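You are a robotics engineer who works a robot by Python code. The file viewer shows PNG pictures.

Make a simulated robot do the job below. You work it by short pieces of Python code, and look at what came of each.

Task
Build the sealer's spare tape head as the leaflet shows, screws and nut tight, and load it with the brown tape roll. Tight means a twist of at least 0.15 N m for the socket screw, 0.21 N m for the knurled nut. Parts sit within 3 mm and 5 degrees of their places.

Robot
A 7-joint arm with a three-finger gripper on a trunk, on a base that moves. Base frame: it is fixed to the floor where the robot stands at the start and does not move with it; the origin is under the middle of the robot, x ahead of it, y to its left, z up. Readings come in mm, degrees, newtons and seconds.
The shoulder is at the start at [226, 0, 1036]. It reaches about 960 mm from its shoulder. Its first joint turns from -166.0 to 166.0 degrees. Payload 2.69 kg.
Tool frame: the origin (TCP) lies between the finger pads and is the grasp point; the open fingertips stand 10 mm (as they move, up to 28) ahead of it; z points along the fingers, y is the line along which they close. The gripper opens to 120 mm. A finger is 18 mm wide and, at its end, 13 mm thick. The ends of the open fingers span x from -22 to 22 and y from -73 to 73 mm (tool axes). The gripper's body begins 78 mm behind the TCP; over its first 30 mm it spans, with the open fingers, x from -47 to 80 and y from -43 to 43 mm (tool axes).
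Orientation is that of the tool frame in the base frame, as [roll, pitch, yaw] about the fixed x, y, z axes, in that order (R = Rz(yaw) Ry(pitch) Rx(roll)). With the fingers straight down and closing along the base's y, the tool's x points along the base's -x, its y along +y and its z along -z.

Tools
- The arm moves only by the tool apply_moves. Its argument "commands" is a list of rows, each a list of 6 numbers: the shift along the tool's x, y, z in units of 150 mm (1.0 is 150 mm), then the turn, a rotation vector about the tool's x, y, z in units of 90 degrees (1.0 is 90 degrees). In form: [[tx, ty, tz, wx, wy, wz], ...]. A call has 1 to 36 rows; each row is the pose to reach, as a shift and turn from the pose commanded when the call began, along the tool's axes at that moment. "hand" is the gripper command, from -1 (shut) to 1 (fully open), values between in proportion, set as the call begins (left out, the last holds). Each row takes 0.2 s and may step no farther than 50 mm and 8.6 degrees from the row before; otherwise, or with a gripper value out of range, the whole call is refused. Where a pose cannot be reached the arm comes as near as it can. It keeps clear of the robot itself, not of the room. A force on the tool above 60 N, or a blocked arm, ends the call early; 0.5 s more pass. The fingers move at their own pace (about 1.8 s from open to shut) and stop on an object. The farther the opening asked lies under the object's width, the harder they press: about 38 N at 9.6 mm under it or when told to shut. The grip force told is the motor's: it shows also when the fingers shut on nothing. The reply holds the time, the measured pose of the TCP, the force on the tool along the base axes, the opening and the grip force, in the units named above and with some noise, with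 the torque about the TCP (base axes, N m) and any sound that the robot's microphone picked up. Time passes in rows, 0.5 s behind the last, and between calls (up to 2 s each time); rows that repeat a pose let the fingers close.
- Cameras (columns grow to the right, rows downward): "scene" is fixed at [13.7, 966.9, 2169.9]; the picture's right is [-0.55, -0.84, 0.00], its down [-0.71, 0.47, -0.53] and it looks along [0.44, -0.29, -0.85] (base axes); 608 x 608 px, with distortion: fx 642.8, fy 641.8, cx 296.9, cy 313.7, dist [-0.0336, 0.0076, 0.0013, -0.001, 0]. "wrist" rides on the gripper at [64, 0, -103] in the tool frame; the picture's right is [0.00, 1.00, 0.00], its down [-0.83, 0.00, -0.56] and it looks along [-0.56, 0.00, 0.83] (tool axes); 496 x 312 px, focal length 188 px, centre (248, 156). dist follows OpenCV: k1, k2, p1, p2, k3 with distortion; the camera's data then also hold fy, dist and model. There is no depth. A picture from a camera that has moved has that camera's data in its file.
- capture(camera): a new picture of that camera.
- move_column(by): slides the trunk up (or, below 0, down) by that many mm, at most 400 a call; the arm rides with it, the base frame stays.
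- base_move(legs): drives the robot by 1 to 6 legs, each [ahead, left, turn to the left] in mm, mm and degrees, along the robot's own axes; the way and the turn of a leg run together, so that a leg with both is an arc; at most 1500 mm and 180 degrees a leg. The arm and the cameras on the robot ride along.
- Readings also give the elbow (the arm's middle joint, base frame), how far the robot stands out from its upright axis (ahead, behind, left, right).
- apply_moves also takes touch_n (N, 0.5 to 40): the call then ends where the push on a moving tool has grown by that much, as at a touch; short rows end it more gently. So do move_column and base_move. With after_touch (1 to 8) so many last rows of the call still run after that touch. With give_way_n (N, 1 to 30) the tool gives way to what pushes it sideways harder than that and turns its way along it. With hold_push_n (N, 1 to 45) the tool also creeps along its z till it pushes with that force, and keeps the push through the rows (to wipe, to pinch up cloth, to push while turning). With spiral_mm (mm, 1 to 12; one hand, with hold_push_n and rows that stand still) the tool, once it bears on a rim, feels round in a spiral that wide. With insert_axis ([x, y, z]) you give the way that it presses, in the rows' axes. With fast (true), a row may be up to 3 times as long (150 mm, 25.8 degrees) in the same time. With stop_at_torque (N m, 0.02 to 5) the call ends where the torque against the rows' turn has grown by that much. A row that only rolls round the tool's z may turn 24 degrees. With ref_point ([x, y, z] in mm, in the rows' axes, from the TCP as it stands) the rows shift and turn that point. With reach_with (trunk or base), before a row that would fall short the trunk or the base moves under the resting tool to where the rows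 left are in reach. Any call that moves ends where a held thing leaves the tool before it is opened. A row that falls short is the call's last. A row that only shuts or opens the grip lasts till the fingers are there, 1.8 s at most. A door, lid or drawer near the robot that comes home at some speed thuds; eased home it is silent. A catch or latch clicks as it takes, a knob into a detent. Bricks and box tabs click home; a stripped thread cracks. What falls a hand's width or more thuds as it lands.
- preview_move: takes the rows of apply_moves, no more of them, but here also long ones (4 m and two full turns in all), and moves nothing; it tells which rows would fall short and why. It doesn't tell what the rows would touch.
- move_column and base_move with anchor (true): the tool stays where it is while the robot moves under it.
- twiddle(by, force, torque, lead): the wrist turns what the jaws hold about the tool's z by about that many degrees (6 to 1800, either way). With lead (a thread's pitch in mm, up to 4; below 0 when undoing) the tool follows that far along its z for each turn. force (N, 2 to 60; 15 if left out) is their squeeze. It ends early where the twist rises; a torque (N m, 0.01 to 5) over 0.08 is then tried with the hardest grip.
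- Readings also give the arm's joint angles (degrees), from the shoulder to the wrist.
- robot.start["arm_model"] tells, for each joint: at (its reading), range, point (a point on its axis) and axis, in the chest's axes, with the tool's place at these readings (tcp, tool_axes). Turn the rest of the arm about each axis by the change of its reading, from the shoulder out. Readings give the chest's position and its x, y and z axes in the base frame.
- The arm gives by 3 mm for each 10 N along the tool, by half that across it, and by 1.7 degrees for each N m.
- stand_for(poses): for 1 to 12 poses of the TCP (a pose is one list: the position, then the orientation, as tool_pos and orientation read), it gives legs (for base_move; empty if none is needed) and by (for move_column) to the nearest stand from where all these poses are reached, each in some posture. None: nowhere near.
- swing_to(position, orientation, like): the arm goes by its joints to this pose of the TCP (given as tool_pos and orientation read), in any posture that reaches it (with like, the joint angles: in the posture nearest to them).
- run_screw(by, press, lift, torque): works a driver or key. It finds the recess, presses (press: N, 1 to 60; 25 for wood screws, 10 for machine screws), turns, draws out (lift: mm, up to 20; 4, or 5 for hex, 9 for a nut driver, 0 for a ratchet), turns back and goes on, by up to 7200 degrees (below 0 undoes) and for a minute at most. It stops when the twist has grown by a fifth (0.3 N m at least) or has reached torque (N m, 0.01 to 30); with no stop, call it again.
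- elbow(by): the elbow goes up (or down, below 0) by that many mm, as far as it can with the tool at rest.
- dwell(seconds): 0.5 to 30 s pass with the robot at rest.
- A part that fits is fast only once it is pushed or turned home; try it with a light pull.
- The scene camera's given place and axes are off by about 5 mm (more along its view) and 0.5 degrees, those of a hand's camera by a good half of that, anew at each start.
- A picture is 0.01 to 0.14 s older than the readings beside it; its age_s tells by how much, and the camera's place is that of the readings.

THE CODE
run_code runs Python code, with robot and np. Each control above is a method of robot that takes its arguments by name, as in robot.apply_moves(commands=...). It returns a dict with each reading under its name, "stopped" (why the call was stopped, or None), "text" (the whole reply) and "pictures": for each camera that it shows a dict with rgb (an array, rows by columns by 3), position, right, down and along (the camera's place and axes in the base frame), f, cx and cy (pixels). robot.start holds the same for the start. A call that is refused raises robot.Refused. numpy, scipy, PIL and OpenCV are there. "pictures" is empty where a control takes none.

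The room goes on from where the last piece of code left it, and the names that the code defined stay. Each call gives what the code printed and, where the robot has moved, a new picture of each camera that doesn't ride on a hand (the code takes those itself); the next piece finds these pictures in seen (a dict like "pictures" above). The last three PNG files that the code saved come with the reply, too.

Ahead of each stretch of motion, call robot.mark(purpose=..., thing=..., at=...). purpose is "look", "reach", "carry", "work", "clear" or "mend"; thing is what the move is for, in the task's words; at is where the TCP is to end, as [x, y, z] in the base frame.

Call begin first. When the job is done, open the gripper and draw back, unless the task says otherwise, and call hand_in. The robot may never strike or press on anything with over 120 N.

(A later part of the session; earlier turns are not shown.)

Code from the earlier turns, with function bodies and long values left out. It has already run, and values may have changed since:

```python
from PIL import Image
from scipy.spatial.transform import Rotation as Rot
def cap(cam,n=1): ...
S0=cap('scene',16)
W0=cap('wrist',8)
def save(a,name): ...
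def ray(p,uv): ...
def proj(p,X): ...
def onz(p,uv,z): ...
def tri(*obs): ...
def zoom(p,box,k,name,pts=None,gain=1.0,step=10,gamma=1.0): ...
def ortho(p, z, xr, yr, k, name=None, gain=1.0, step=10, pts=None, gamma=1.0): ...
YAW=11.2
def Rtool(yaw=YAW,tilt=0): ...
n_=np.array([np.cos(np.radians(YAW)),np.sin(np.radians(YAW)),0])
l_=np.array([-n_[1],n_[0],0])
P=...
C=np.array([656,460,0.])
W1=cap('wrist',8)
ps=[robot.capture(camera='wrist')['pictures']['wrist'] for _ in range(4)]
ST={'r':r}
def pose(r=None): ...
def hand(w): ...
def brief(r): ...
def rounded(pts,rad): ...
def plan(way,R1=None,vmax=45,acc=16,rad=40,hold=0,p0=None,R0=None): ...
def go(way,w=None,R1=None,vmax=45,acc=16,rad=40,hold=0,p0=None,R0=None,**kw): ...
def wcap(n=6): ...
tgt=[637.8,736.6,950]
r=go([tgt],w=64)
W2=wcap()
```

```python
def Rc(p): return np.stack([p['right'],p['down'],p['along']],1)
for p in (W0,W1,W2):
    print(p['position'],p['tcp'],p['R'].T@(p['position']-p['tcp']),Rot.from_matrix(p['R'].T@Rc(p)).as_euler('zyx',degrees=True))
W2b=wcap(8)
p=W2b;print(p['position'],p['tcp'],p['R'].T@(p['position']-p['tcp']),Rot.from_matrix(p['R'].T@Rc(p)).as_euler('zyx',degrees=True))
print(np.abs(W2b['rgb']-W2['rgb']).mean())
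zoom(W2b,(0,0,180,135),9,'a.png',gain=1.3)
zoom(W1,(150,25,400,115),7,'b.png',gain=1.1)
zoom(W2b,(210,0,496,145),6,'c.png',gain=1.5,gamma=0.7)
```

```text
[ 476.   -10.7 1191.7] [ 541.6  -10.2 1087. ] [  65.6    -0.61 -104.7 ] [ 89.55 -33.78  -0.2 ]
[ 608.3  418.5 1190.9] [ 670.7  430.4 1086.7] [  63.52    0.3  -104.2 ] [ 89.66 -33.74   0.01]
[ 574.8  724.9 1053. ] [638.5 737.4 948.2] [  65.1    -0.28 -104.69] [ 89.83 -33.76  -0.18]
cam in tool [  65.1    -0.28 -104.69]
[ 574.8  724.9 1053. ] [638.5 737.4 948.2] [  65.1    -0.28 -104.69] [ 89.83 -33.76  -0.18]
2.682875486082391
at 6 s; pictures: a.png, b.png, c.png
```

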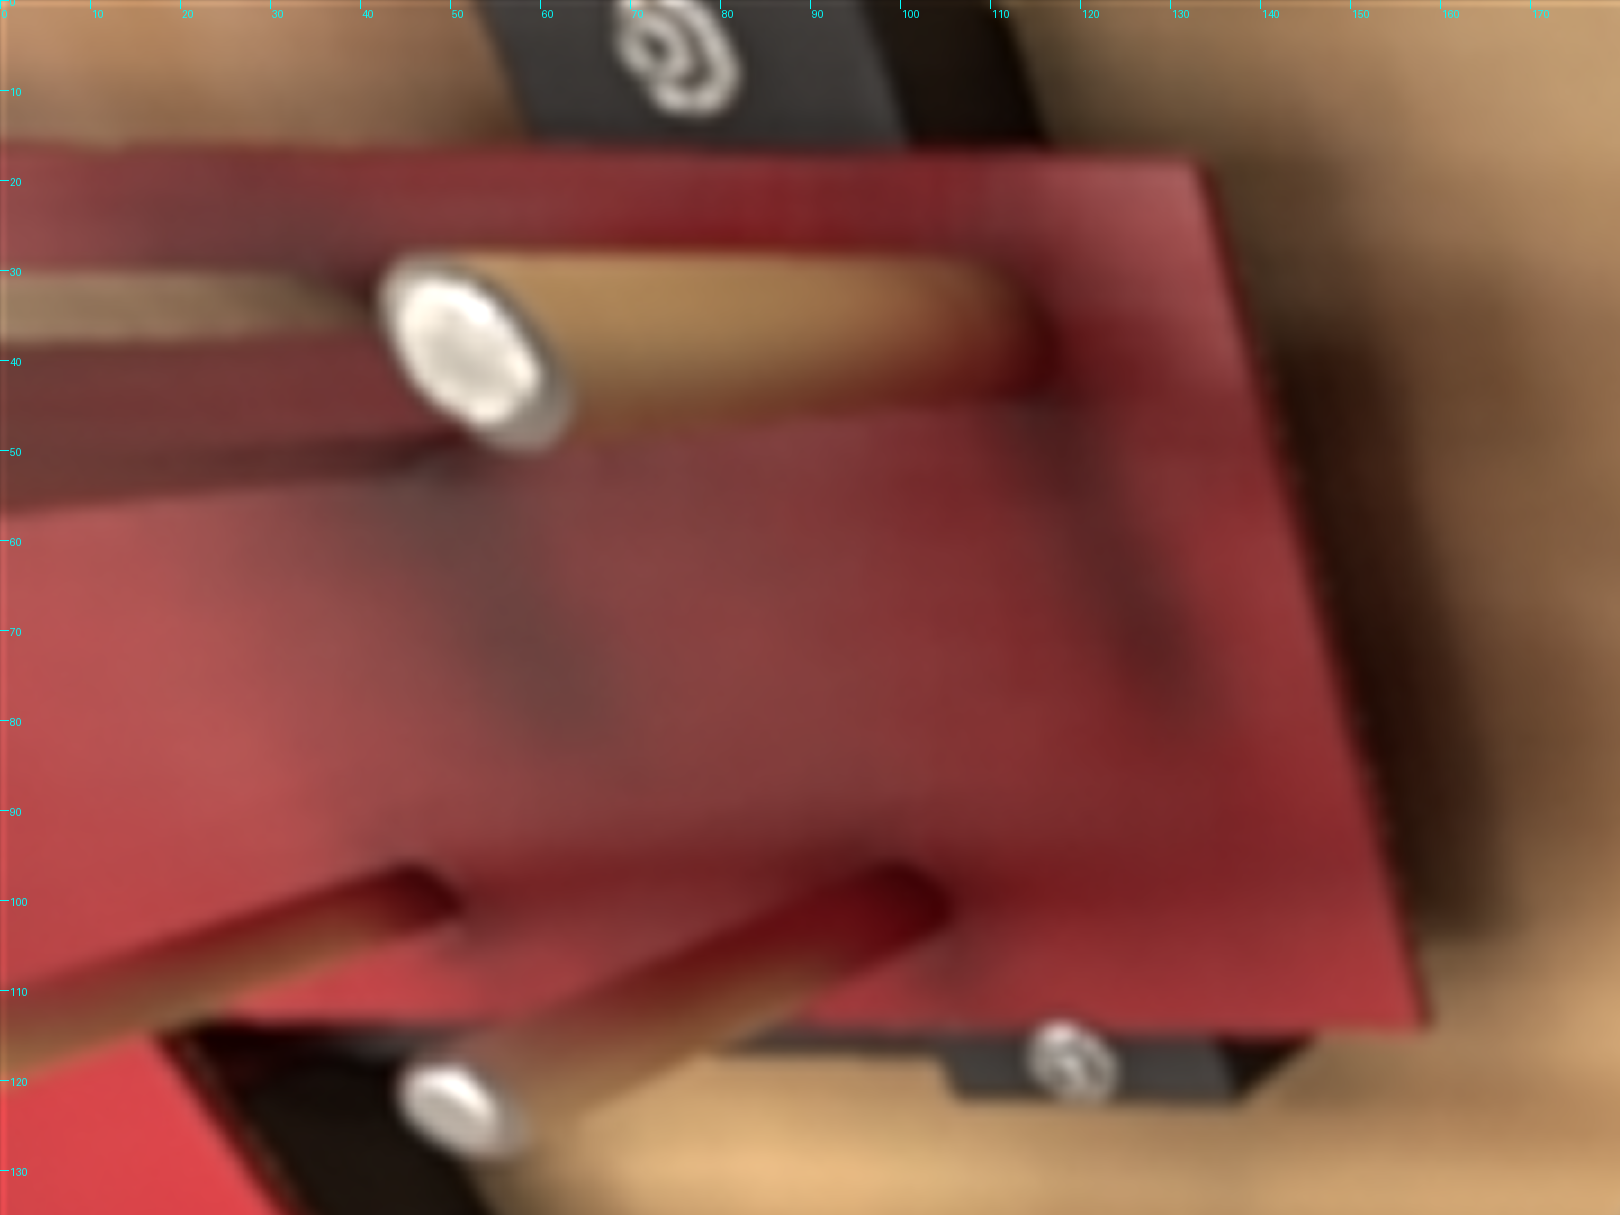

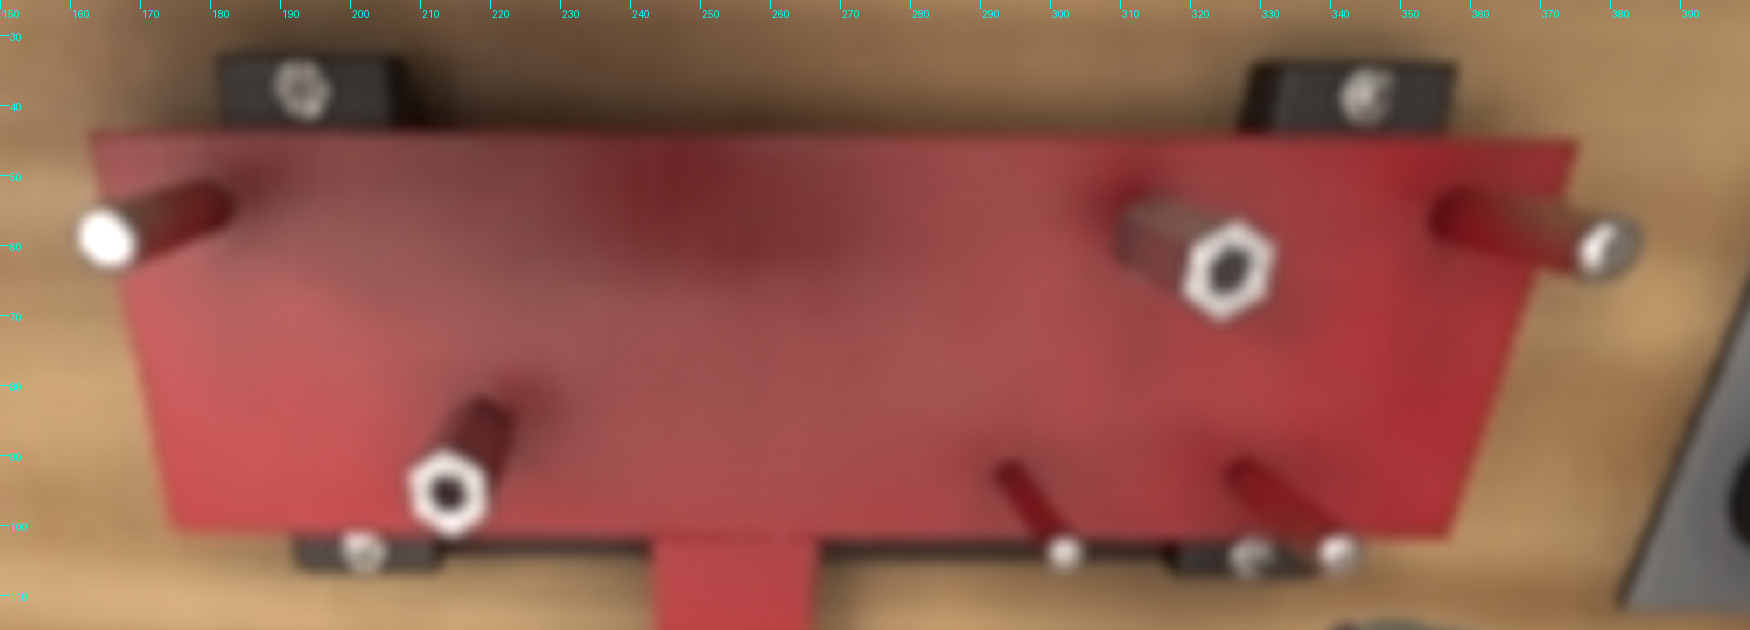

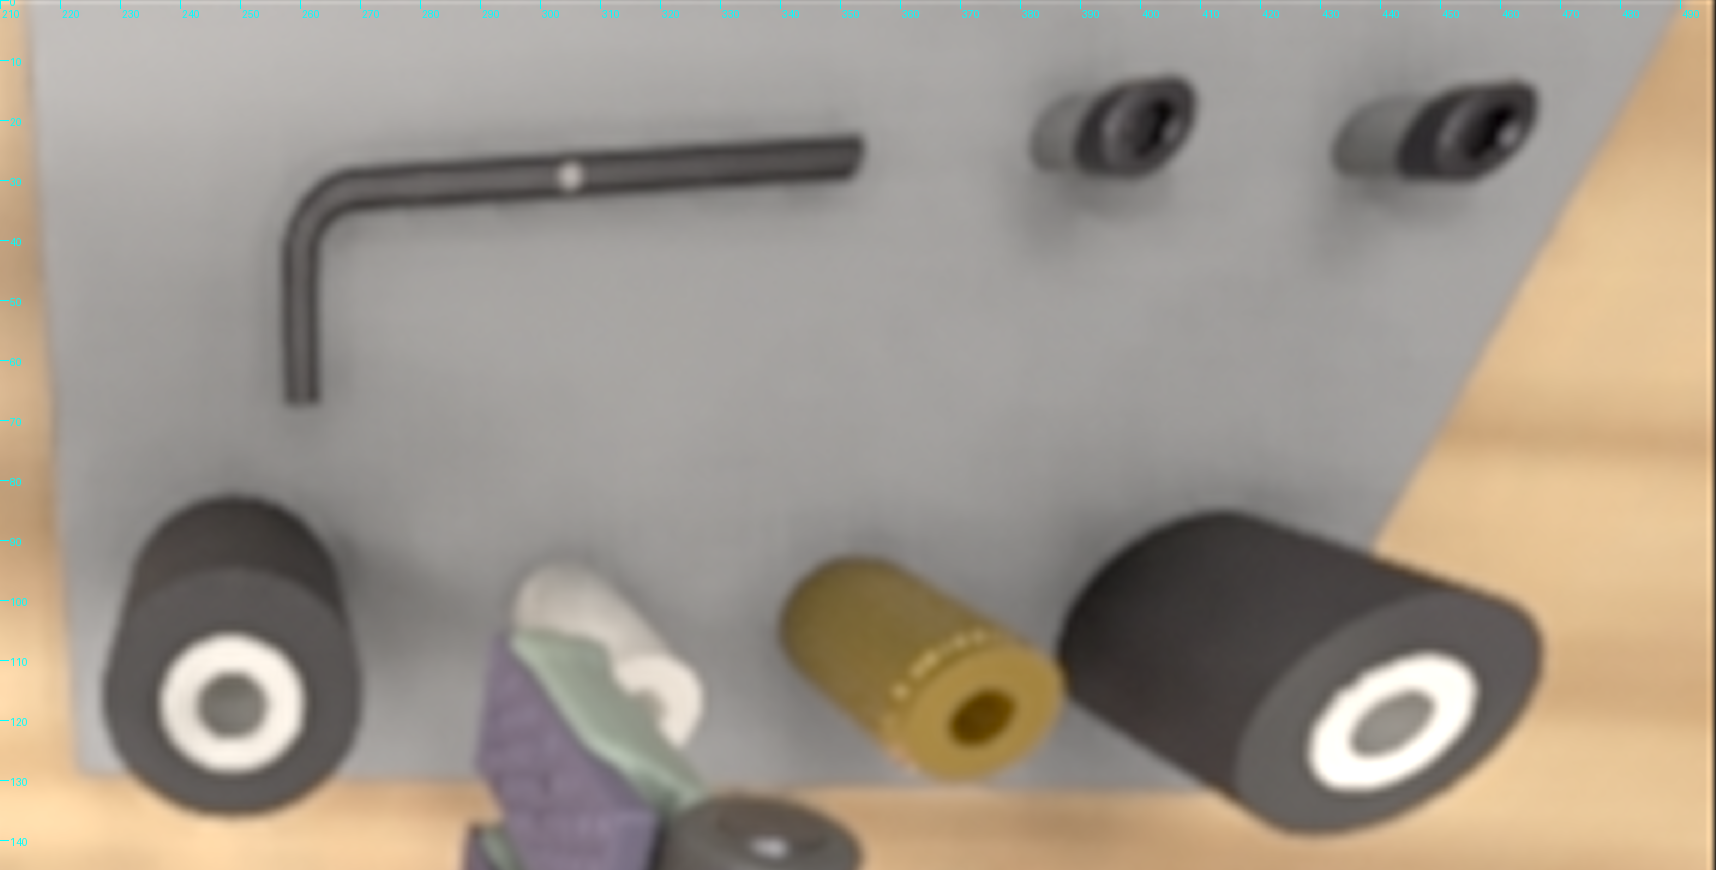

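```python
from scipy.ndimage import map_coordinates, gaussian_filter1d
from scipy.optimize import least_squares
W2=W2b
def samp(p,X,ch=None):
    uv=proj(p,X.reshape(-1,3)).reshape(-1,2)
    a=p['rgb']
    if '_sp' not in p:
        from scipy.ndimage import spline_filter
        p['_sp']=[spline_filter(a[...,c].astype(float),3) for c in range(3)]
    return np.stack([map_coordinates(p['_sp'][c],[uv[:,1],uv[:,0]],order=3,prefilter=False,mode='nearest') for c in range(3)],1).reshape(X.shape[:-1]+(3,))
def circ(p,c,r,dr=2.5,sign=0,ang=(0,360),wt=(1,1,1),it=3,fixr=False,N=72,show=False):
    c=np.array(c,float)
    th=np.radians(np.linspace(ang[0],ang[1],N,endpoint=False)) if np.ndim(ang)==1 else np.radians(np.concatenate([np.linspace(a,b,N//len(ang)) for a,b in ang]))
    U=np.stack([np.cos(th),np.sin(th),0*th],1)
    for _ in range(it):
        rs=r+np.linspace(-dr,dr,61)
        X=c+U[:,None,:]*rs[None,:,None]
        I=samp(p,X); G=np.gradient(I,axis=1)
        g=np.linalg.norm(G,axis=2) if sign==0 else sign*(G@np.array(wt,float))
        g=gaussian_filter1d(g,2,axis=1)
        k=g.argmax(1); ok=(k>0)&(k<60)
        E=X[np.arange(len(k)),k][ok]; wgt=g.max(1)[ok]; wgt=np.minimum(wgt/np.median(wgt),1)
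        f=lambda q:(np.linalg.norm(E[:,:2]-q[:2],axis=1)-(r if fixr else q[2]))*wgt
        sol=least_squares(f,[c[0],c[1],r],loss='cauchy',f_scale=dr*0.08)
        c[:2]=sol.x[:2]; r=r if fixr else sol.x[2]
    rms=float(np.median(np.abs(sol.fun)))
    return dict(c=c,r=r,uv=proj(p,c),E=E,rms=rms,n=int(ok.sum()))
def cfit(p,uv,z,r,**k):
    o=circ(p,onz(p,uv,z),r,**k); print('  ',uv,'->',o['uv'],o['c'],'r %.2f rms %.2f n %d'%(o['r'],o['rms'],o['n'])); return tuple(o['uv'])
CAM={'S0':S0,'W0':W0,'W1':W1,'W2':W2}
OBS={}
def add(name,cam,uv,s=0.3): OBS.setdefault(name,{})[cam]=(np.array(uv,float),s)
def addc(name,cam,uv,z,r,s=0.15,**k):
    print(name,cam,end=''); add(name,cam,cfit(CAM[cam],uv,z,r,**k),s)
addc('rolB','S0',(229.4,371.6),880,11,sign=-1,dr=4);addc('rolB','W1',(431.5,102),880,11,sign=-1,dr=4);addc('rolB','W2',(248.6,117.2),880,11,sign=-1)
addc('rolA','S0',(162.3,427.9),880,11,sign=-1,dr=4);addc('rolA','W2',(442,120.3),880,11,sign=-1)
addc('white','S0',(206.5,390.8),880,4,sign=1,dr=3);addc('white','W1',(471.7,102),880,4,sign=1,dr=3,s=0.3)
addc('brass','S0',(186.7,407.3),880,4.5,sign=1,dr=3);addc('brass','W2',(373.6,119.3),880,4.5,sign=1)
addc('stL','S0',(312.2,328.4),903,4,sign=1,dr=3);addc('stL','W1',(325.5,63.6),903,4,sign=1,dr=3)
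addc('stR','S0',(345.7,276.4),903,4,sign=1,dr=3);addc('stR','W1',(214,95.3),903,4,sign=1,dr=3);addc('stR','W0',(448.7,169.4),903,4,sign=1,dr=3,s=0.3)
addc('nut','S0',(443,238.2),848,3.5,sign=1,dr=3);addc('nut','W0',(284.1,148.1),848,3.5,sign=1,dr=3);addc('nut','W1',(25,40),848,3.5,sign=1,dr=3)
addc('ww','S0',(428.3,247.6),846,20,sign=-1,dr=4,s=0.3);addc('ww','W0',(307.4,147.2),846,20,sign=-1,dr=4,s=0.3);addc('ww','W1',(60,46),846,20,sign=-1,dr=4,s=0.3)
addc('tape','S0',(415.4,175.1),870,38,sign=1,dr=4);addc('tape','W0',(252.5,215.8),870,38,sign=1,dr=4)
add('hub','S0',(356,190));add('hub','W0',(319.4,230))
for nm,d in {'c1':{'S0':(261.5,346.5),'W1':(357,102),'W2':(158.3,114.3)},'c2':{'S0':(288.7,371.5),'W1':(375.7,45.2),'W2':(133,17.3)},'c3':{'S0':(386.6,285.6),'W1':(162.6,43.6)},'c4':{'S0':(359.6,264),'W1':(174.2,100.6)},
 'keydot':{'S0':(235.1,417.8),'W1':(464.5,50),'W2':(305,29.2)},'hsR':{'S0':(197.8,330.5),'W2':(229,196)},'hL':{'S0':(133.1,406.5),'W1':(480,143.3),'W2':(382,174.7)},
 'pinL':{'S0':(291.7,347.2),'W1':(380,60.5),'W2':(52,38.5)},'pinBr':{'S0':(284.5,321.4),'W1':(341.3,104),'W2':(50,122.8)},'pinW':{'S0':(303,305.6),'W1':(302.2,104)},'pinR':{'S0':(378.5,272.6),'W1':(165,59)},
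 'knob':{'S0':(176,353.2),'W2':(280.5,195.5)}}.items():
    for c,uv in d.items(): add(nm,c,uv,0.5)
def corr(p,q,e=None):
    o=dict(p); o.pop('_dummy',None); R=Rc(p); u,_,vt=np.linalg.svd(R); R=u@vt
    pos=p['position']+R@q[:3]; R=R@Rot.from_rotvec(q[3:6],degrees=True).as_matrix()
    if e is not None: pos=pos+e[:3]; R=Rot.from_rotvec(e[3:],degrees=True).as_matrix()@R
    o['position']=pos;o['right'],o['down'],o['along']=R.T
    if len(q)>6: o['cx']=p['cx']+q[6]; o['cy']=p['cy']+q[7]
    return o
def BA(sv=(0.15,0.03),verbose=True):
    names=[n for n in OBS if len(OBS[n])>1]; wc=[c for c in CAM if c[0]=='W']
    X0=np.array([tri(*[(CAM[c],o[0]) for c,o in OBS[n].items()])[0] for n in names])
    def cams(x):
        return {c:(corr(CAM[c],np.r_[x[:6],-.5,-.5]*[1,1,1,1,1,1,PS,PS]) if c[0]=='S' else corr(CAM[c],np.r_[x[6:12],-.5*PS,-.5*PS],x[12+6*wc.index(c):18+6*wc.index(c)])) for c in CAM}
    m=12+6*len(wc)
    idx={c:[i for i,n in enumerate(names) if c in OBS[n]] for c in CAM}
    def f(x):
        cs=cams(x);X=x[m:].reshape(-1,3);res=[]
        for c in CAM:
            if idx[c]:
                uv=np.atleast_2d(proj(cs[c],X[idx[c]]))
                res.append(((uv-np.array([OBS[names[i]][c][0] for i in idx[c]]))/np.array([OBS[names[i]][c][1] for i in idx[c]])[:,None]).ravel())
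        res+= [x[:3]/[3,3,6],x[3:6]/0.35,x[6:9]/1.8,x[9:12]/0.2,(x[12:m].reshape(-1,6)/([sv[0]]*3+[sv[1]]*3)).ravel()]
        return np.concatenate(res)
    sol=least_squares(f,np.r_[np.zeros(m),X0.ravel()],loss='soft_l1',f_scale=1.5)
    x=sol.x;cs=cams(x);X=dict(zip(names,x[m:].reshape(-1,3)))
    cov=np.linalg.inv(sol.jac.T@sol.jac); sd=np.sqrt(np.diag(cov))
    print('cost',sol.cost,'scene',x[:6],'wrist',x[6:12],'sd',sd[6:12])
    if verbose:
        print(x[12:m].reshape(-1,6))
        for n in names: print(n,X[n],{c:np.round(proj(cs[c],X[n])-o[0],1).tolist() for c,o in OBS[n].items()})
    return x,cs,X
PS=0; x,cs,X=BA(verbose=False)
PS=1; x,cs,X=BA()
```

```text
rolB S0   (229.4, 371.6) -> [229.52 371.72] [637.43 736.59 880.  ] r 11.25 rms 0.13 n 72
rolB W1   (431.5, 102) -> [431.22 101.93] [646.07 737.03 880.  ] r 11.97 rms 0.26 n 72
rolB W2   (248.6, 117.2) -> [248.6  117.58] [643.63 738.71 880.  ] r 11.45 rms 0.00 n 72
rolA S0   (162.3, 427.9) -> [162.24 428.04] [600.34 923.85 880.  ] r 11.05 rms 0.13 n 72
rolA W2   (442, 120.3) -> [441.85 120.7 ] [608.22 924.5  880.  ] r 11.62 rms 0.17 n 72
white S0   (206.5, 390.8) -> [206.42 390.95] [624.49 802.81 880.  ] r 4.29 rms 0.19 n 72
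white W1   (471.7, 102) -> [471.23 102.04] [633.28 802.53 880.  ] r 3.55 rms 0.11 n 72
brass S0   (186.7, 407.3) -> [186.72 407.51] [613.51 857.75 880.  ] r 5.05 rms 0.10 n 72
brass W2   (373.6, 119.3) -> [373.55 119.67] [620.83 858.72 880.  ] r 4.84 rms 0.07 n 72
stL S0   (312.2, 328.4) -> [312.2  328.49] [617.81 527.17 903.  ] r 4.14 rms 0.18 n 72
stL W1   (325.5, 63.6) -> [325.55  63.66] [624.84 531.02 903.  ] r 3.84 rms 0.10 n 72
stR S0   (345.7, 276.4) -> [345.88 276.67] [693.29 378.18 903.  ] r 3.83 rms 0.10 n 72
stR W1   (214, 95.3) -> [214.    95.46] [698.62 383.26 903.  ] r 3.56 rms 0.01 n 72
stR W0   (448.7, 169.4) -> [448.52 169.82] [699.42 380.17 903.  ] r 3.05 rms 0.10 n 72
nut S0   (443, 238.2) -> [442.99 238.3 ] [682.94  67.91 848.  ] r 3.93 rms 0.09 n 72
nut W0   (284.1, 148.1) -> [284.03 148.22] [685.44  67.25 848.  ] r 2.76 rms 0.09 n 72
nut W1   (25, 40) -> [24.79 39.72] [687.27  79.26 848.  ] r 3.08 rms 0.28 n 72
ww S0   (428.3, 247.6) -> [428.29 247.55] [681.45 118.6  846.  ] r 19.23 rms 0.16 n 72
ww W0   (307.4, 147.2) -> [307.18 147.43] [684.42 117.27 846.  ] r 18.66 rms 0.10 n 72
ww W1   (60, 46) -> [59.9  46.26] [686.69 128.19 846.  ] r 19.25 rms 0.26 n 72
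tape S0   (415.4, 175.1) -> [415.48 174.84] [884.96   0.97 870.  ] r 37.46 rms 0.22 n 72
tape W0   (252.5, 215.8) -> [252.53 216.4 ] [882.26   2.86 870.  ] r 35.02 rms 0.36 n 72
cost 7.968357745456626 scene [-2.03 -2.1   9.79 -0.06 -0.19  0.16] wrist [ 0.95 -0.67 -0.66 -0.06  0.17 -0.24] sd [1.8  1.8  1.83 0.14 0.1  0.07]
cost 8.176723199883881 scene [-2.14 -2.1   9.83 -0.01 -0.25  0.12] wrist [ 0.98 -0.71 -0.69 -0.03  0.16 -0.28] sd [1.81 1.81 1.84 0.14 0.09 0.07]
[[ 0.03 -0.    0.02  0.   -0.01 -0.  ]
 [-0.1  -0.04 -0.03 -0.01  0.02  0.01]
 [ 0.05  0.04  0.02  0.   -0.01 -0.  ]]
rolB [643.66 740.64 878.62] {'S0': [0.1, -0.1], 'W1': [-0.0, -0.1], 'W2': [0.1, 0.0]}
rolA [606.63 927.28 879.34] {'S0': [-0.0, -0.0], 'W2': [-0.0, -0.0]}
white [630.68 806.74 878.64] {'S0': [0.0, 0.0], 'W1': [0.0, 0.1]}
brass [619.81 861.47 878.95] {'S0': [-0.0, -0.0], 'W2': [-0.0, -0.0]}
stL [623.43 532.95 902.28] {'S0': [-0.1, -0.0], 'W1': [-0.0, -0.0]}
stR [698.38 385.09 902.36] {'S0': [-0.1, -0.1], 'W1': [-0.0, -0.1], 'W0': [-0.0, -0.0]}
nut [690.75  72.49 839.94] {'S0': [0.1, 0.1], 'W0': [0.0, 0.0], 'W1': [-0.0, 0.1]}
ww [689.41 123.46 838.59] {'S0': [-0.0, -0.0], 'W0': [-0.0, 0.2], 'W1': [0.1, -0.1]}
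tape [890.97   7.62 864.65] {'S0': [-0.0, 0.0], 'W0': [-0.0, 0.0]}
hub [922.83 188.71 882.71] {'S0': [0.0, 0.1], 'W0': [-0.0, 0.1]}
c1 [675.05 639.8  845.69] {'S0': [-0.0, 0.1], 'W1': [-0.0, -0.1], 'W2': [-0.0, 0.1]}
c2 [585.76 622.07 845.21] {'S0': [-0.1, -0.0], 'W1': [0.0, -0.2], 'W2': [-0.0, 0.1]}
c3 [651.64 289.57 843.85] {'S0': [0.0, -0.0], 'W1': [0.0, 0.0]}
c4 [740.27 307.55 846.96] {'S0': [0.1, 0.0], 'W1': [0.0, 0.0]}
keydot [561.41 779.47 831.13] {'S0': [0.0, -0.1], 'W1': [-0.1, -0.3], 'W2': [0.1, 0.1]}
hsR [802.46 741.45 833.37] {'S0': [-0.1, 0.2], 'W2': [-0.1, 0.1]}
hL [707.61 957.4  835.13] {'S0': [0.1, 0.4], 'W1': [0.2, 0.4], 'W2': [-0.3, -0.0]}
pinL [604.79 600.48 909.19] {'S0': [-0.0, 0.1], 'W1': [-0.0, -0.0], 'W2': [-0.0, 0.0]}
pinBr [670.4  577.49 909.32] {'S0': [-0.1, -0.0], 'W1': [-0.0, 0.1], 'W2': [-0.0, -0.1]}
pinW [682.07 518.84 910.08] {'S0': [0.0, 0.0], 'W1': [0.0, 0.0]}
pinR [660.94 316.31 909.26] {'S0': [-0.0, 0.0], 'W1': [-0.0, -0.0]}
knob [765.91 815.81 851.65] {'S0': [-0.0, 0.2], 'W2': [-0.1, 0.1]}
at 6 s; pictures: none, as the robot has not moved
```

```python
a=zoom(W1,(105,115,175,210),10,None,gain=1.3,gamma=0.8);b=zoom(W1,(315,105,405,225),10,None,gain=1.3,gamma=0.8)
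def hcat(ims,name):
    o=Image.new('RGB',(sum(i.width for i in ims),max(i.height for i in ims)));x=0
    for i in ims:o.paste(i,(x,0));x+=i.width
    o.save(name)
hcat([a,b],'a.png')
a=zoom(W2,(160,110,220,190),12,None,gain=1.3,gamma=0.8);b=zoom(W2,(275,98,335,200),12,None,gain=1.3,gamma=0.8)
hcat([a,b],'b.png')
```

```text
at 6 s; pictures: a.png, b.png
```

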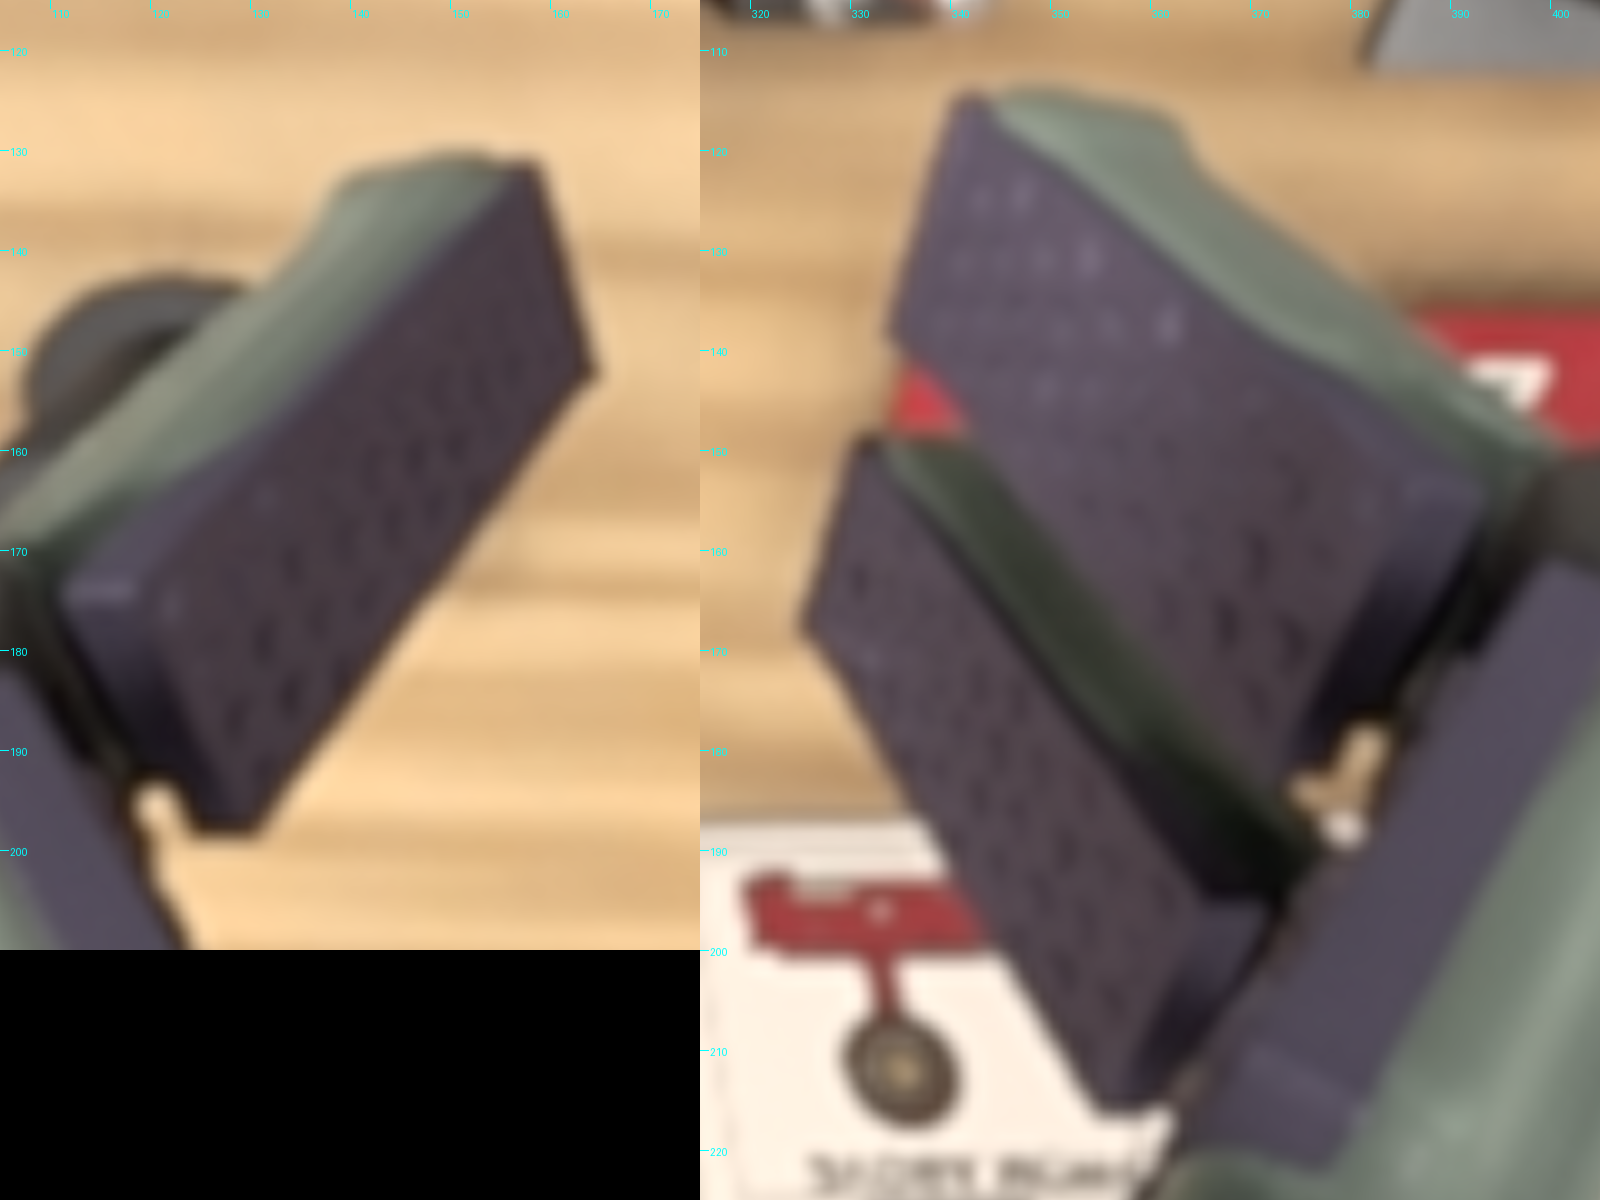

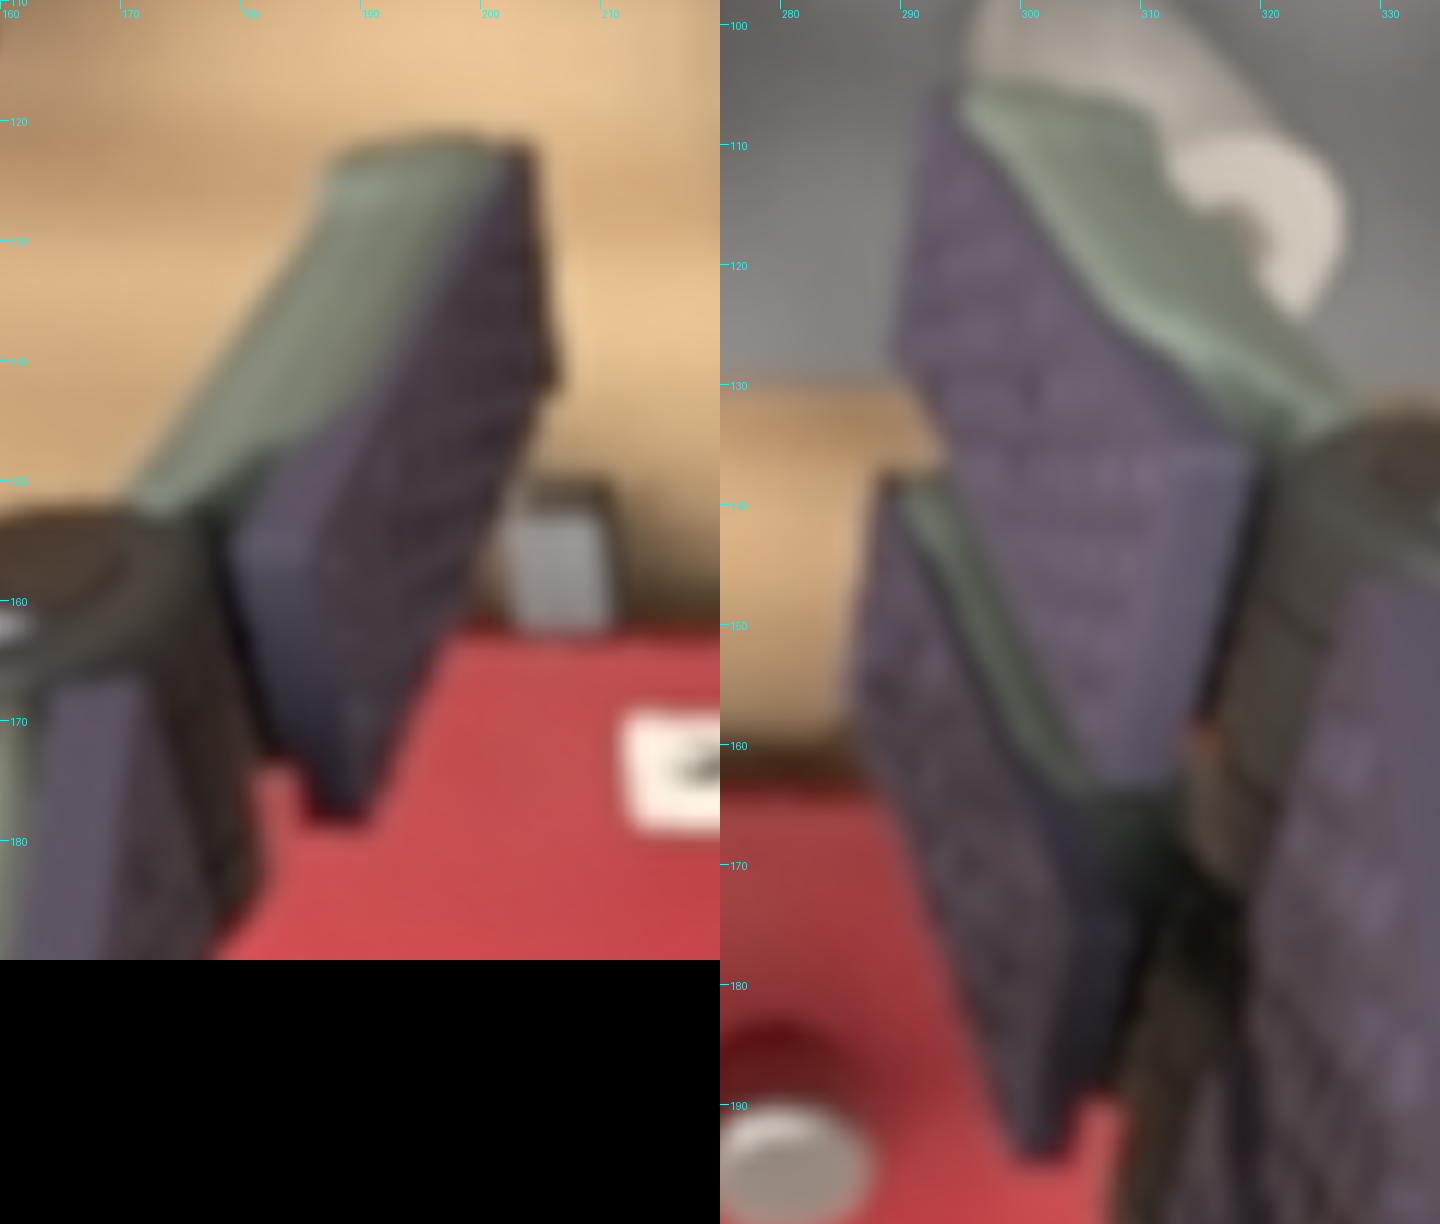

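```python
Rm=Rot.from_matrix([p['R'].T@Rc(p) for p in (W0,W1,W2)]).mean().as_matrix()
print(Rm.T)
th=np.radians(33.76); Rnom=np.array([[0,1,0],[-np.cos(th),0,-np.sin(th)],[-np.sin(th),0,np.cos(th)]]).T
print(Rot.from_matrix(Rnom.T@Rm).as_rotvec(degrees=True))
FO=[(0,60,[(1,-1,0,0,(159.2,130.8)),(-1,-1,0,0,(165.3,152.6)),(-1,-1,0,1,(130.8,198.8)),(1,1,1,0,(340.3,114.2)),(-1,1,1,0,(333.3,138.7)),(1,1,-1,0,(330.3,148.4)),(-1,1,-1,0,(324.7,167.8)),(-1,1,-1,1,(354.7,216.6))]),
(1,32.1,[(1,-1,0,0,(204.7,121.4)),(-1,-1,0,0,(207,142.6)),(-1,-1,0,1,(190.8,178.8)),(1,1,1,0,(292.3,105.3)),(-1,1,1,0,(289,128)),(1,1,-1,0,(287.7,137)),(-1,1,-1,0,(285.2,156)),(-1,1,-1,1,(299.3,195))])]
def ff(q):
    R=Rm@Rot.from_rotvec(x[9:12]+q[3:6],degrees=True).as_matrix();res=[]
    for i,h,L in FO:
        for sx,sy,f,b,uv in L:
            P=np.array([sx*q[6]+f*q[7],sy*(h+q[10]),(10 if i==0 else q[8])-b*q[9]])
            c=R.T@(P-q[:3]);res+=list((c[:2]/c[2]*187.6+[247.5,155.5]-uv)/0.3)
    return np.r_[res,q[3:6]/0.15,q[10]/0.2]
sol=least_squares(ff,[64,0,-103,0,0,0,9,13,24,37,0]);print(sol.x,np.abs(sol.fun).max(),np.sqrt(np.diag(np.linalg.inv(sol.jac.T@sol.jac))))
print('BA cam in tool',np.mean([p['R'].T@(cs[k]['position']-p['tcp']) for k,p in CAM.items() if k[0]=='W'],0))
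```

```text
[[ 0.    1.    0.  ]
 [-0.83  0.   -0.56]
 [-0.56  0.    0.83]]
[-0.    0.1  -0.25]
[  64.65    0.04 -106.73    0.84   -0.1     0.08    8.68   12.66   26.41   46.78    0.47] 5.576151379607141 [0.29 0.31 0.39 0.12 0.12 0.05 0.07 0.09 0.2  0.22 0.14]
BA cam in tool [  65.72    0.77 -104.7 ]
at 6 s; pictures: none, as the robot has not moved
```

```python
FOall=FO
FO=[(i,h,[e for e in L if e[3]==0]) for i,h,L in FOall]
sol=least_squares(lambda q:np.r_[ff(q),q[9]-37],[64,0,-103,0,0,0,9,13,24,37,0]);print(sol.x,sol.fun*0.3,np.sqrt(np.diag(np.linalg.inv(sol.jac.T@sol.jac))))
q=sol.x;R=Rm@Rot.from_rotvec(x[9:12]+q[3:6],degrees=True).as_matrix()
def toolpt(uv,y):
    d=R@np.array([(uv[0]-247.5)/187.6,(uv[1]-155.5)/187.6,1]);return q[:3]+d*(y-q[1])/d[1]
for uv,y in[((130.8,198.8),-60),((119,173.8),-60),((354.7,216.6),60),((385.5,153),60),((190.8,178.8),-32.1),((299.3,195),32.1)]:print(toolpt(uv,y))
```

```text
[  66.45   -0.22 -105.51    0.02   -0.04    0.1     8.94   12.88   26.17   37.      0.05] [-0.1  -0.07 -0.02  0.17  0.18 -0.03 -0.09 -0.1   0.05 -0.19 -0.21  0.09 -0.07  0.05  0.27 -0.48  0.03  0.13  0.05  0.2   0.05  0.25 -0.15 -0.03
  0.03 -0.08  0.21  0.08  0.  ] [0.37 0.4  0.42 0.14 0.14 0.07 0.08 0.1  0.29 1.   0.16]
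[ -6.57 -60.   -37.4 ]
[  9.97 -60.   -37.29]
[-19.21  60.   -37.69]
[ 22.58  60.   -37.15]
[ -4.48 -32.1  -23.84]
[-17.18  32.1  -23.51]
at 6 s; pictures: none, as the robot has not moved
```

```python
TC=np.array([64.7,-0.2,-104.5])   # given camera in tool
TRUE=np.array([66.4,-0.2,-105.5])
def campose(p):
    R=Rc(p);u,_,vt=np.linalg.svd(R);R=(u@vt)@Rm.T
    return p['position']-R@TC,R
def pose(r=None):
    if r is not None: return np.array(r['tool_pos'],float),Rot.from_euler('xyz',r['orientation'],degrees=True).as_matrix()
    return campose(robot.capture(camera='wrist')['pictures']['wrist'])
LOG=[]
def wcap(name,n=6):
    p=cap('wrist',n); p['tcp'],p['R']=campose(p); p['w']=ST['r']['grip_width']; CAM[name]=p
    t,R=pose(ST['r']); LOG.append(np.r_[R.T@(p['position']-t),Rot.from_matrix(R.T@p['R']).as_rotvec(degrees=True)])
    print(name,'tcp',p['tcp'],'tilt',Rot.from_matrix(Rtool().T@p['R']).as_rotvec(degrees=True),'log',LOG[-1]); return p
TPRI=Rm.T@(TRUE-TC)
def BA(sv=(0.15,0.03),verbose=True):
    names=[n for n in OBS if len(OBS[n])>1]; wc=[c for c in CAM if c[0]=='W' and any(c in OBS[n] for n in names)]
    use=['S0']+wc
    X0=np.array([tri(*[(CAM[c],o[0]) for c,o in OBS[n].items()])[0] for n in names])
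    def cams(x,use=use):
        return {c:(corr(CAM[c],np.r_[x[:6],-.5,-.5]) if c[0]=='S' else corr(CAM[c],np.r_[x[6:12],-.5,-.5],x[12+6*wc.index(c):18+6*wc.index(c)] if c in wc else None)) for c in use}
    m=12+6*len(wc)
    idx={c:[i for i,n in enumerate(names) if c in OBS[n]] for c in use}
    UV={c:np.array([OBS[names[i]][c][0] for i in idx[c]]) for c in use};SG={c:np.array([OBS[names[i]][c][1] for i in idx[c]])[:,None] for c in use}
    def f(x):
        cs=cams(x);X=x[m:].reshape(-1,3);res=[]
        for c in use:
            res.append(((np.atleast_2d(proj(cs[c],X[idx[c]]))-UV[c])/SG[c]).ravel())
        res+= [x[:3]/[3,3,6],x[3:6]/0.35,(x[6:9]-TPRI)/0.3,x[9:12]/0.2,(x[12:m].reshape(-1,6)/([sv[0]]*3+[sv[1]]*3)).ravel()]
        return np.concatenate(res)
    sol=least_squares(f,np.r_[np.zeros(m),X0.ravel()],loss='soft_l1',f_scale=1.5)
    x=sol.x;cs=cams(x,list(CAM));X=dict(zip(names,x[m:].reshape(-1,3)))
    print('cost',sol.cost,'scene',x[:6],'wrist',x[6:12])
    if verbose:
        print(dict(zip(wc,np.round(x[12:m].reshape(-1,6),2).tolist()))) if verbose is True else None
        for n in (names if verbose is True else verbose): print(n,X[n],{c:np.round(proj(cs[c],X[n])-o[0],1).tolist() for c,o in OBS[n].items()})
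    return x,cs,X
x,cs,X=BA(verbose=['rolB','rolA','brass','white','pinL','pinR','pinBr','pinW'])
for nm,r0 in(('rolB',21),('rolA',21)):
    o=circ(cs['W2'],X[nm],r0,ang=(-70,70),sign=1);print(nm,o['c'],o['r'],o['rms'])
    o=circ(cs['W2'],X[nm],5.5,sign=1);print(nm,'bore',o['c'],o['r'],o['rms'])
o=circ(cs['W2'],X['brass'],12.5,ang=(-30,120));print(o['c'],o['r'],o['rms'])
print(pose())
```

```text
cost 7.946794432405126 scene [-1.83 -2.37  9.73 -0.   -0.22  0.13] wrist [ 0.04 -0.87 -1.79 -0.02  0.15 -0.27]
rolB [643.08 739.55 879.48] {'S0': [0.1, -0.1], 'W1': [-0.0, -0.1], 'W2': [0.1, 0.0]}
rolA [606.1  926.12 880.26] {'S0': [-0.0, -0.0], 'W2': [-0.0, -0.0]}
brass [619.26 860.34 879.86] {'S0': [-0.0, -0.0], 'W2': [-0.0, -0.0]}
white [630.13 805.63 879.53] {'S0': [0.0, 0.0], 'W1': [0.0, 0.1]}
pinL [604.18 599.43 910.04] {'S0': [0.0, 0.1], 'W1': [-0.0, -0.0], 'W2': [-0.0, 0.0]}
pinR [660.28 315.23 909.98] {'S0': [-0.0, 0.0], 'W1': [-0.0, -0.0]}
pinBr [669.78 576.42 910.15] {'S0': [-0.1, -0.0], 'W1': [-0.0, 0.0], 'W2': [-0.0, -0.1]}
pinW [681.46 517.79 910.85] {'S0': [0.0, 0.0], 'W1': [0.0, 0.0]}
rolB [642.29 739.43 879.48] 21.56171882773401 0.07589330500053151
rolB bore [643.12 739.54 879.48] 5.823323197538923 0.0007982961224977103
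rolA [604.76 924.15 880.26] 22.590288318499017 0.09057052778675938
rolA bore [606.12 926.13 880.26] 5.924757496311034 0.06936103287015172
[618.16 859.96 879.86] 12.46706085271326 0.15220887685983991
(array([638.11, 737.35, 948.39]), array([[-0.98, -0.2 , -0.  ],
       [-0.2 ,  0.98, -0.  ],
       [ 0.  , -0.  , -1.  ]]))
at 6 s; pictures: none, as the robot has not moved
```

```python
def grip(w,n=1):
    r=robot.apply_moves(commands=[[0,0,0,0,0,0]]*n,hand=hand(w)); ST['r']=r; brief(r); return r
robot.mark(purpose='reach',thing='black roller',at=[643,740,879])
r=go([[643.1,739.55,915],[643.1,739.55,879]],w=56,acc=10,rad=20)
W3=wcap('W3')
zoom(W3,(150,60,350,230),7,'a.png',gain=1.3,gamma=0.8)
o=circ(corr(W3,np.r_[x[6:12],-.5,-.5]),X['rolB'],11.5,sign=-1);print(o['c'],o['r'],o['rms'])
```

```text
{'time_s': 7.0, 'tool_pos': [642.7, 739.7, 881.3], 'orientation': [-180.0, 0.2, -168.6], 'contact_force': [-0.4, -0.3, 0.5], 'wrist_torque': [-0.04, 0.0, 0.02], 'grip_width': 56.1, 'grip_force': 0.1, 'stopped': None, 'joint angles': [16.2, 105.8, -88.5, 111.5, -75.0, 85.7, -85.4], 'elbow': [706.1, 384.6, 1134.2]}
  >> joints allow a turn about the tool's z of: [260.0, -90.0]
W3 tcp [642.49 739.73 879.36] tilt [ 0.01 -0.23 -0.28] log [  64.97   -0.19 -102.53    0.01   -0.03   -0.08]
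[641.85 738.88 879.48] 11.133123509516734 0.061886704376386166
at 7 s; pictures: scene, a.png
```

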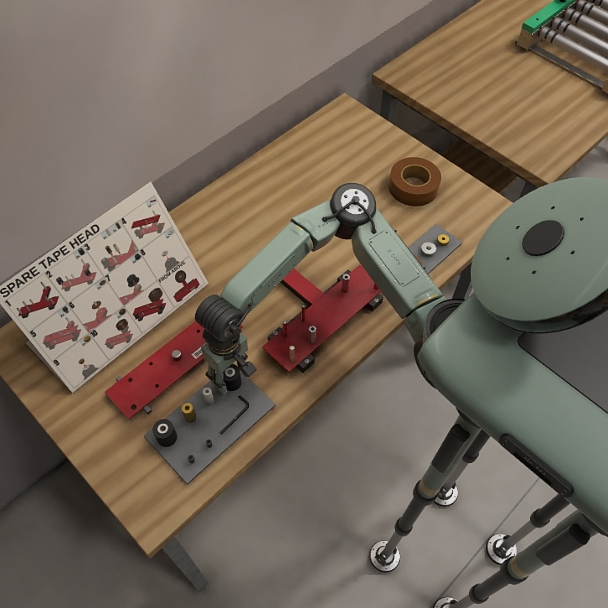

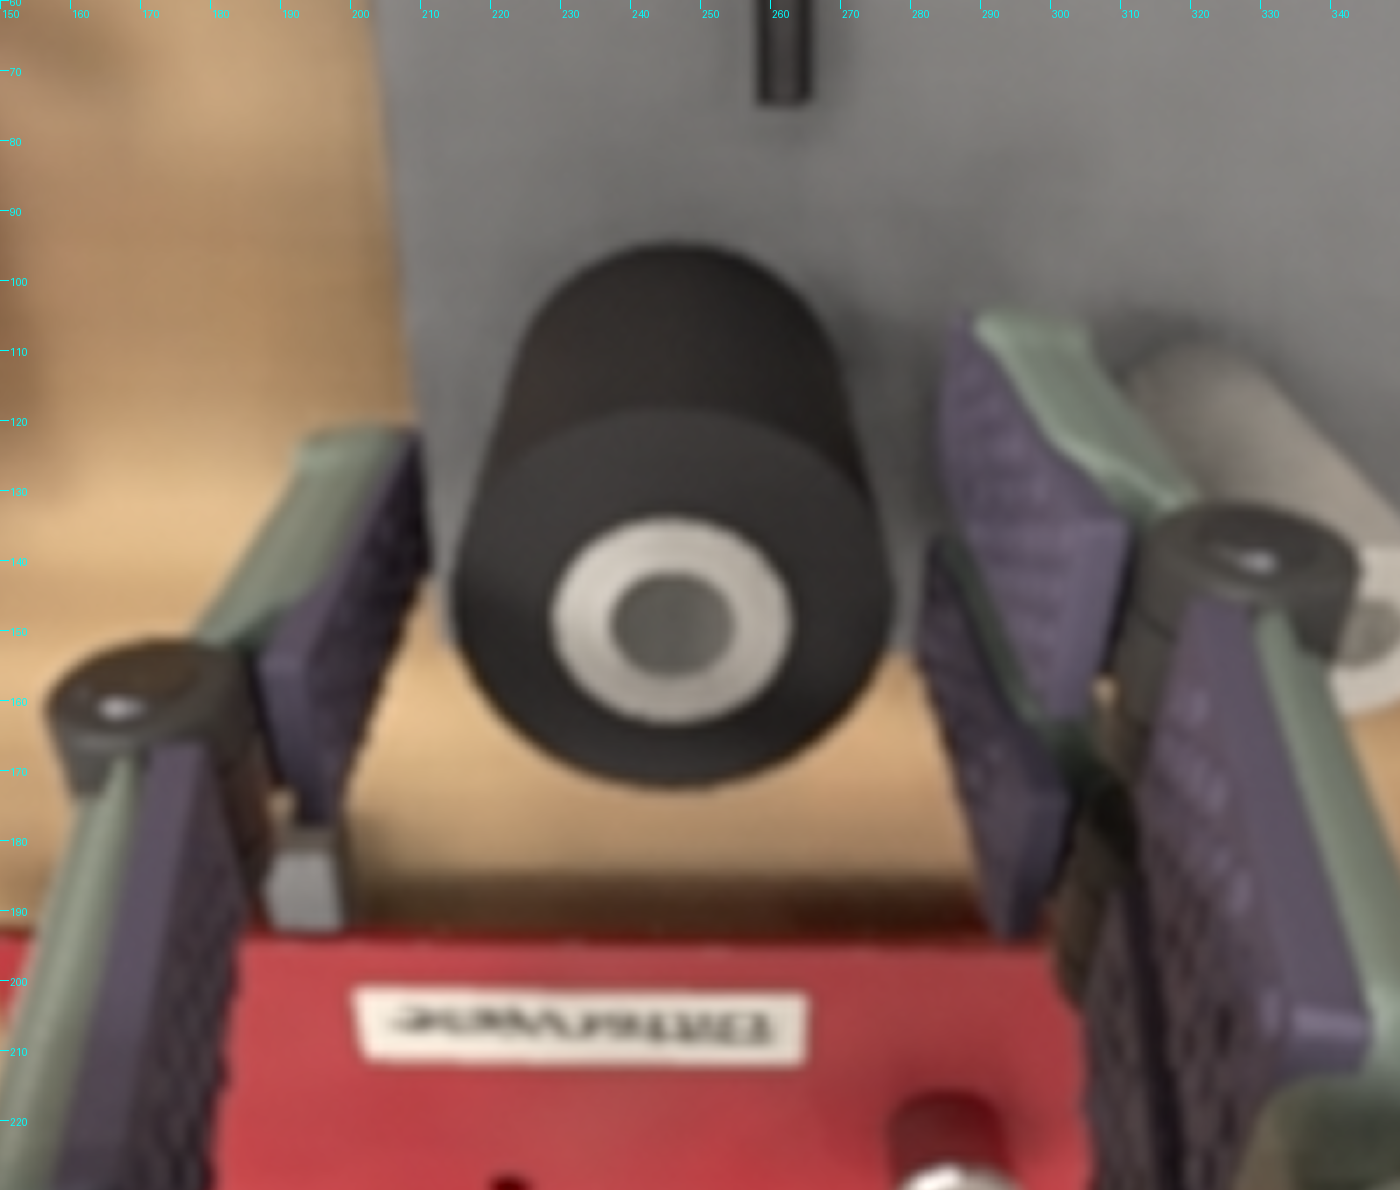

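```python
W3b=wcap('W3b')
o=circ(corr(W3b,np.r_[x[6:12],-.5,-.5]),X['rolB'],11.5,sign=-1);print(o['c'],o['r'],o['rms'],o['uv'])
for k in range(3):
    p=robot.capture(camera='wrist')['pictures']['wrist'];p['rgb']=p['rgb'].astype(float)
    o=circ(corr(p,np.r_[x[6:12],-.5,-.5]),X['rolB'],11.5,sign=-1);print(p['position'],p['age_s'],o['c'],o['r'],o['uv'])
zoom(W3b,(0,0,496,312),3.5,'a.png',step=20,pts=proj(corr(W3b,np.r_[x[6:12],-.5,-.5]),list(X.values())))
del CAM['W3b']
```

```text
W3b tcp [642.49 739.73 879.36] tilt [ 0.01 -0.23 -0.28] log [  64.97   -0.19 -102.53    0.01   -0.03   -0.08]
[641.84 738.87 879.48] 11.132812659635892 0.05781009434064224 [245.89 149.36]
[578.7 726.6 983.6] 0.132 [641.84 738.87 879.48] 11.135617627558908 [245.88 149.36]
[578.7 726.6 983.6] 0.132 [641.86 738.88 879.48] 11.143610711966668 [245.88 149.38]
[578.7 726.6 983.6] 0.132 [641.84 738.88 879.48] 11.138264525647507 [245.89 149.35]
at 7 s; pictures: a.png
```

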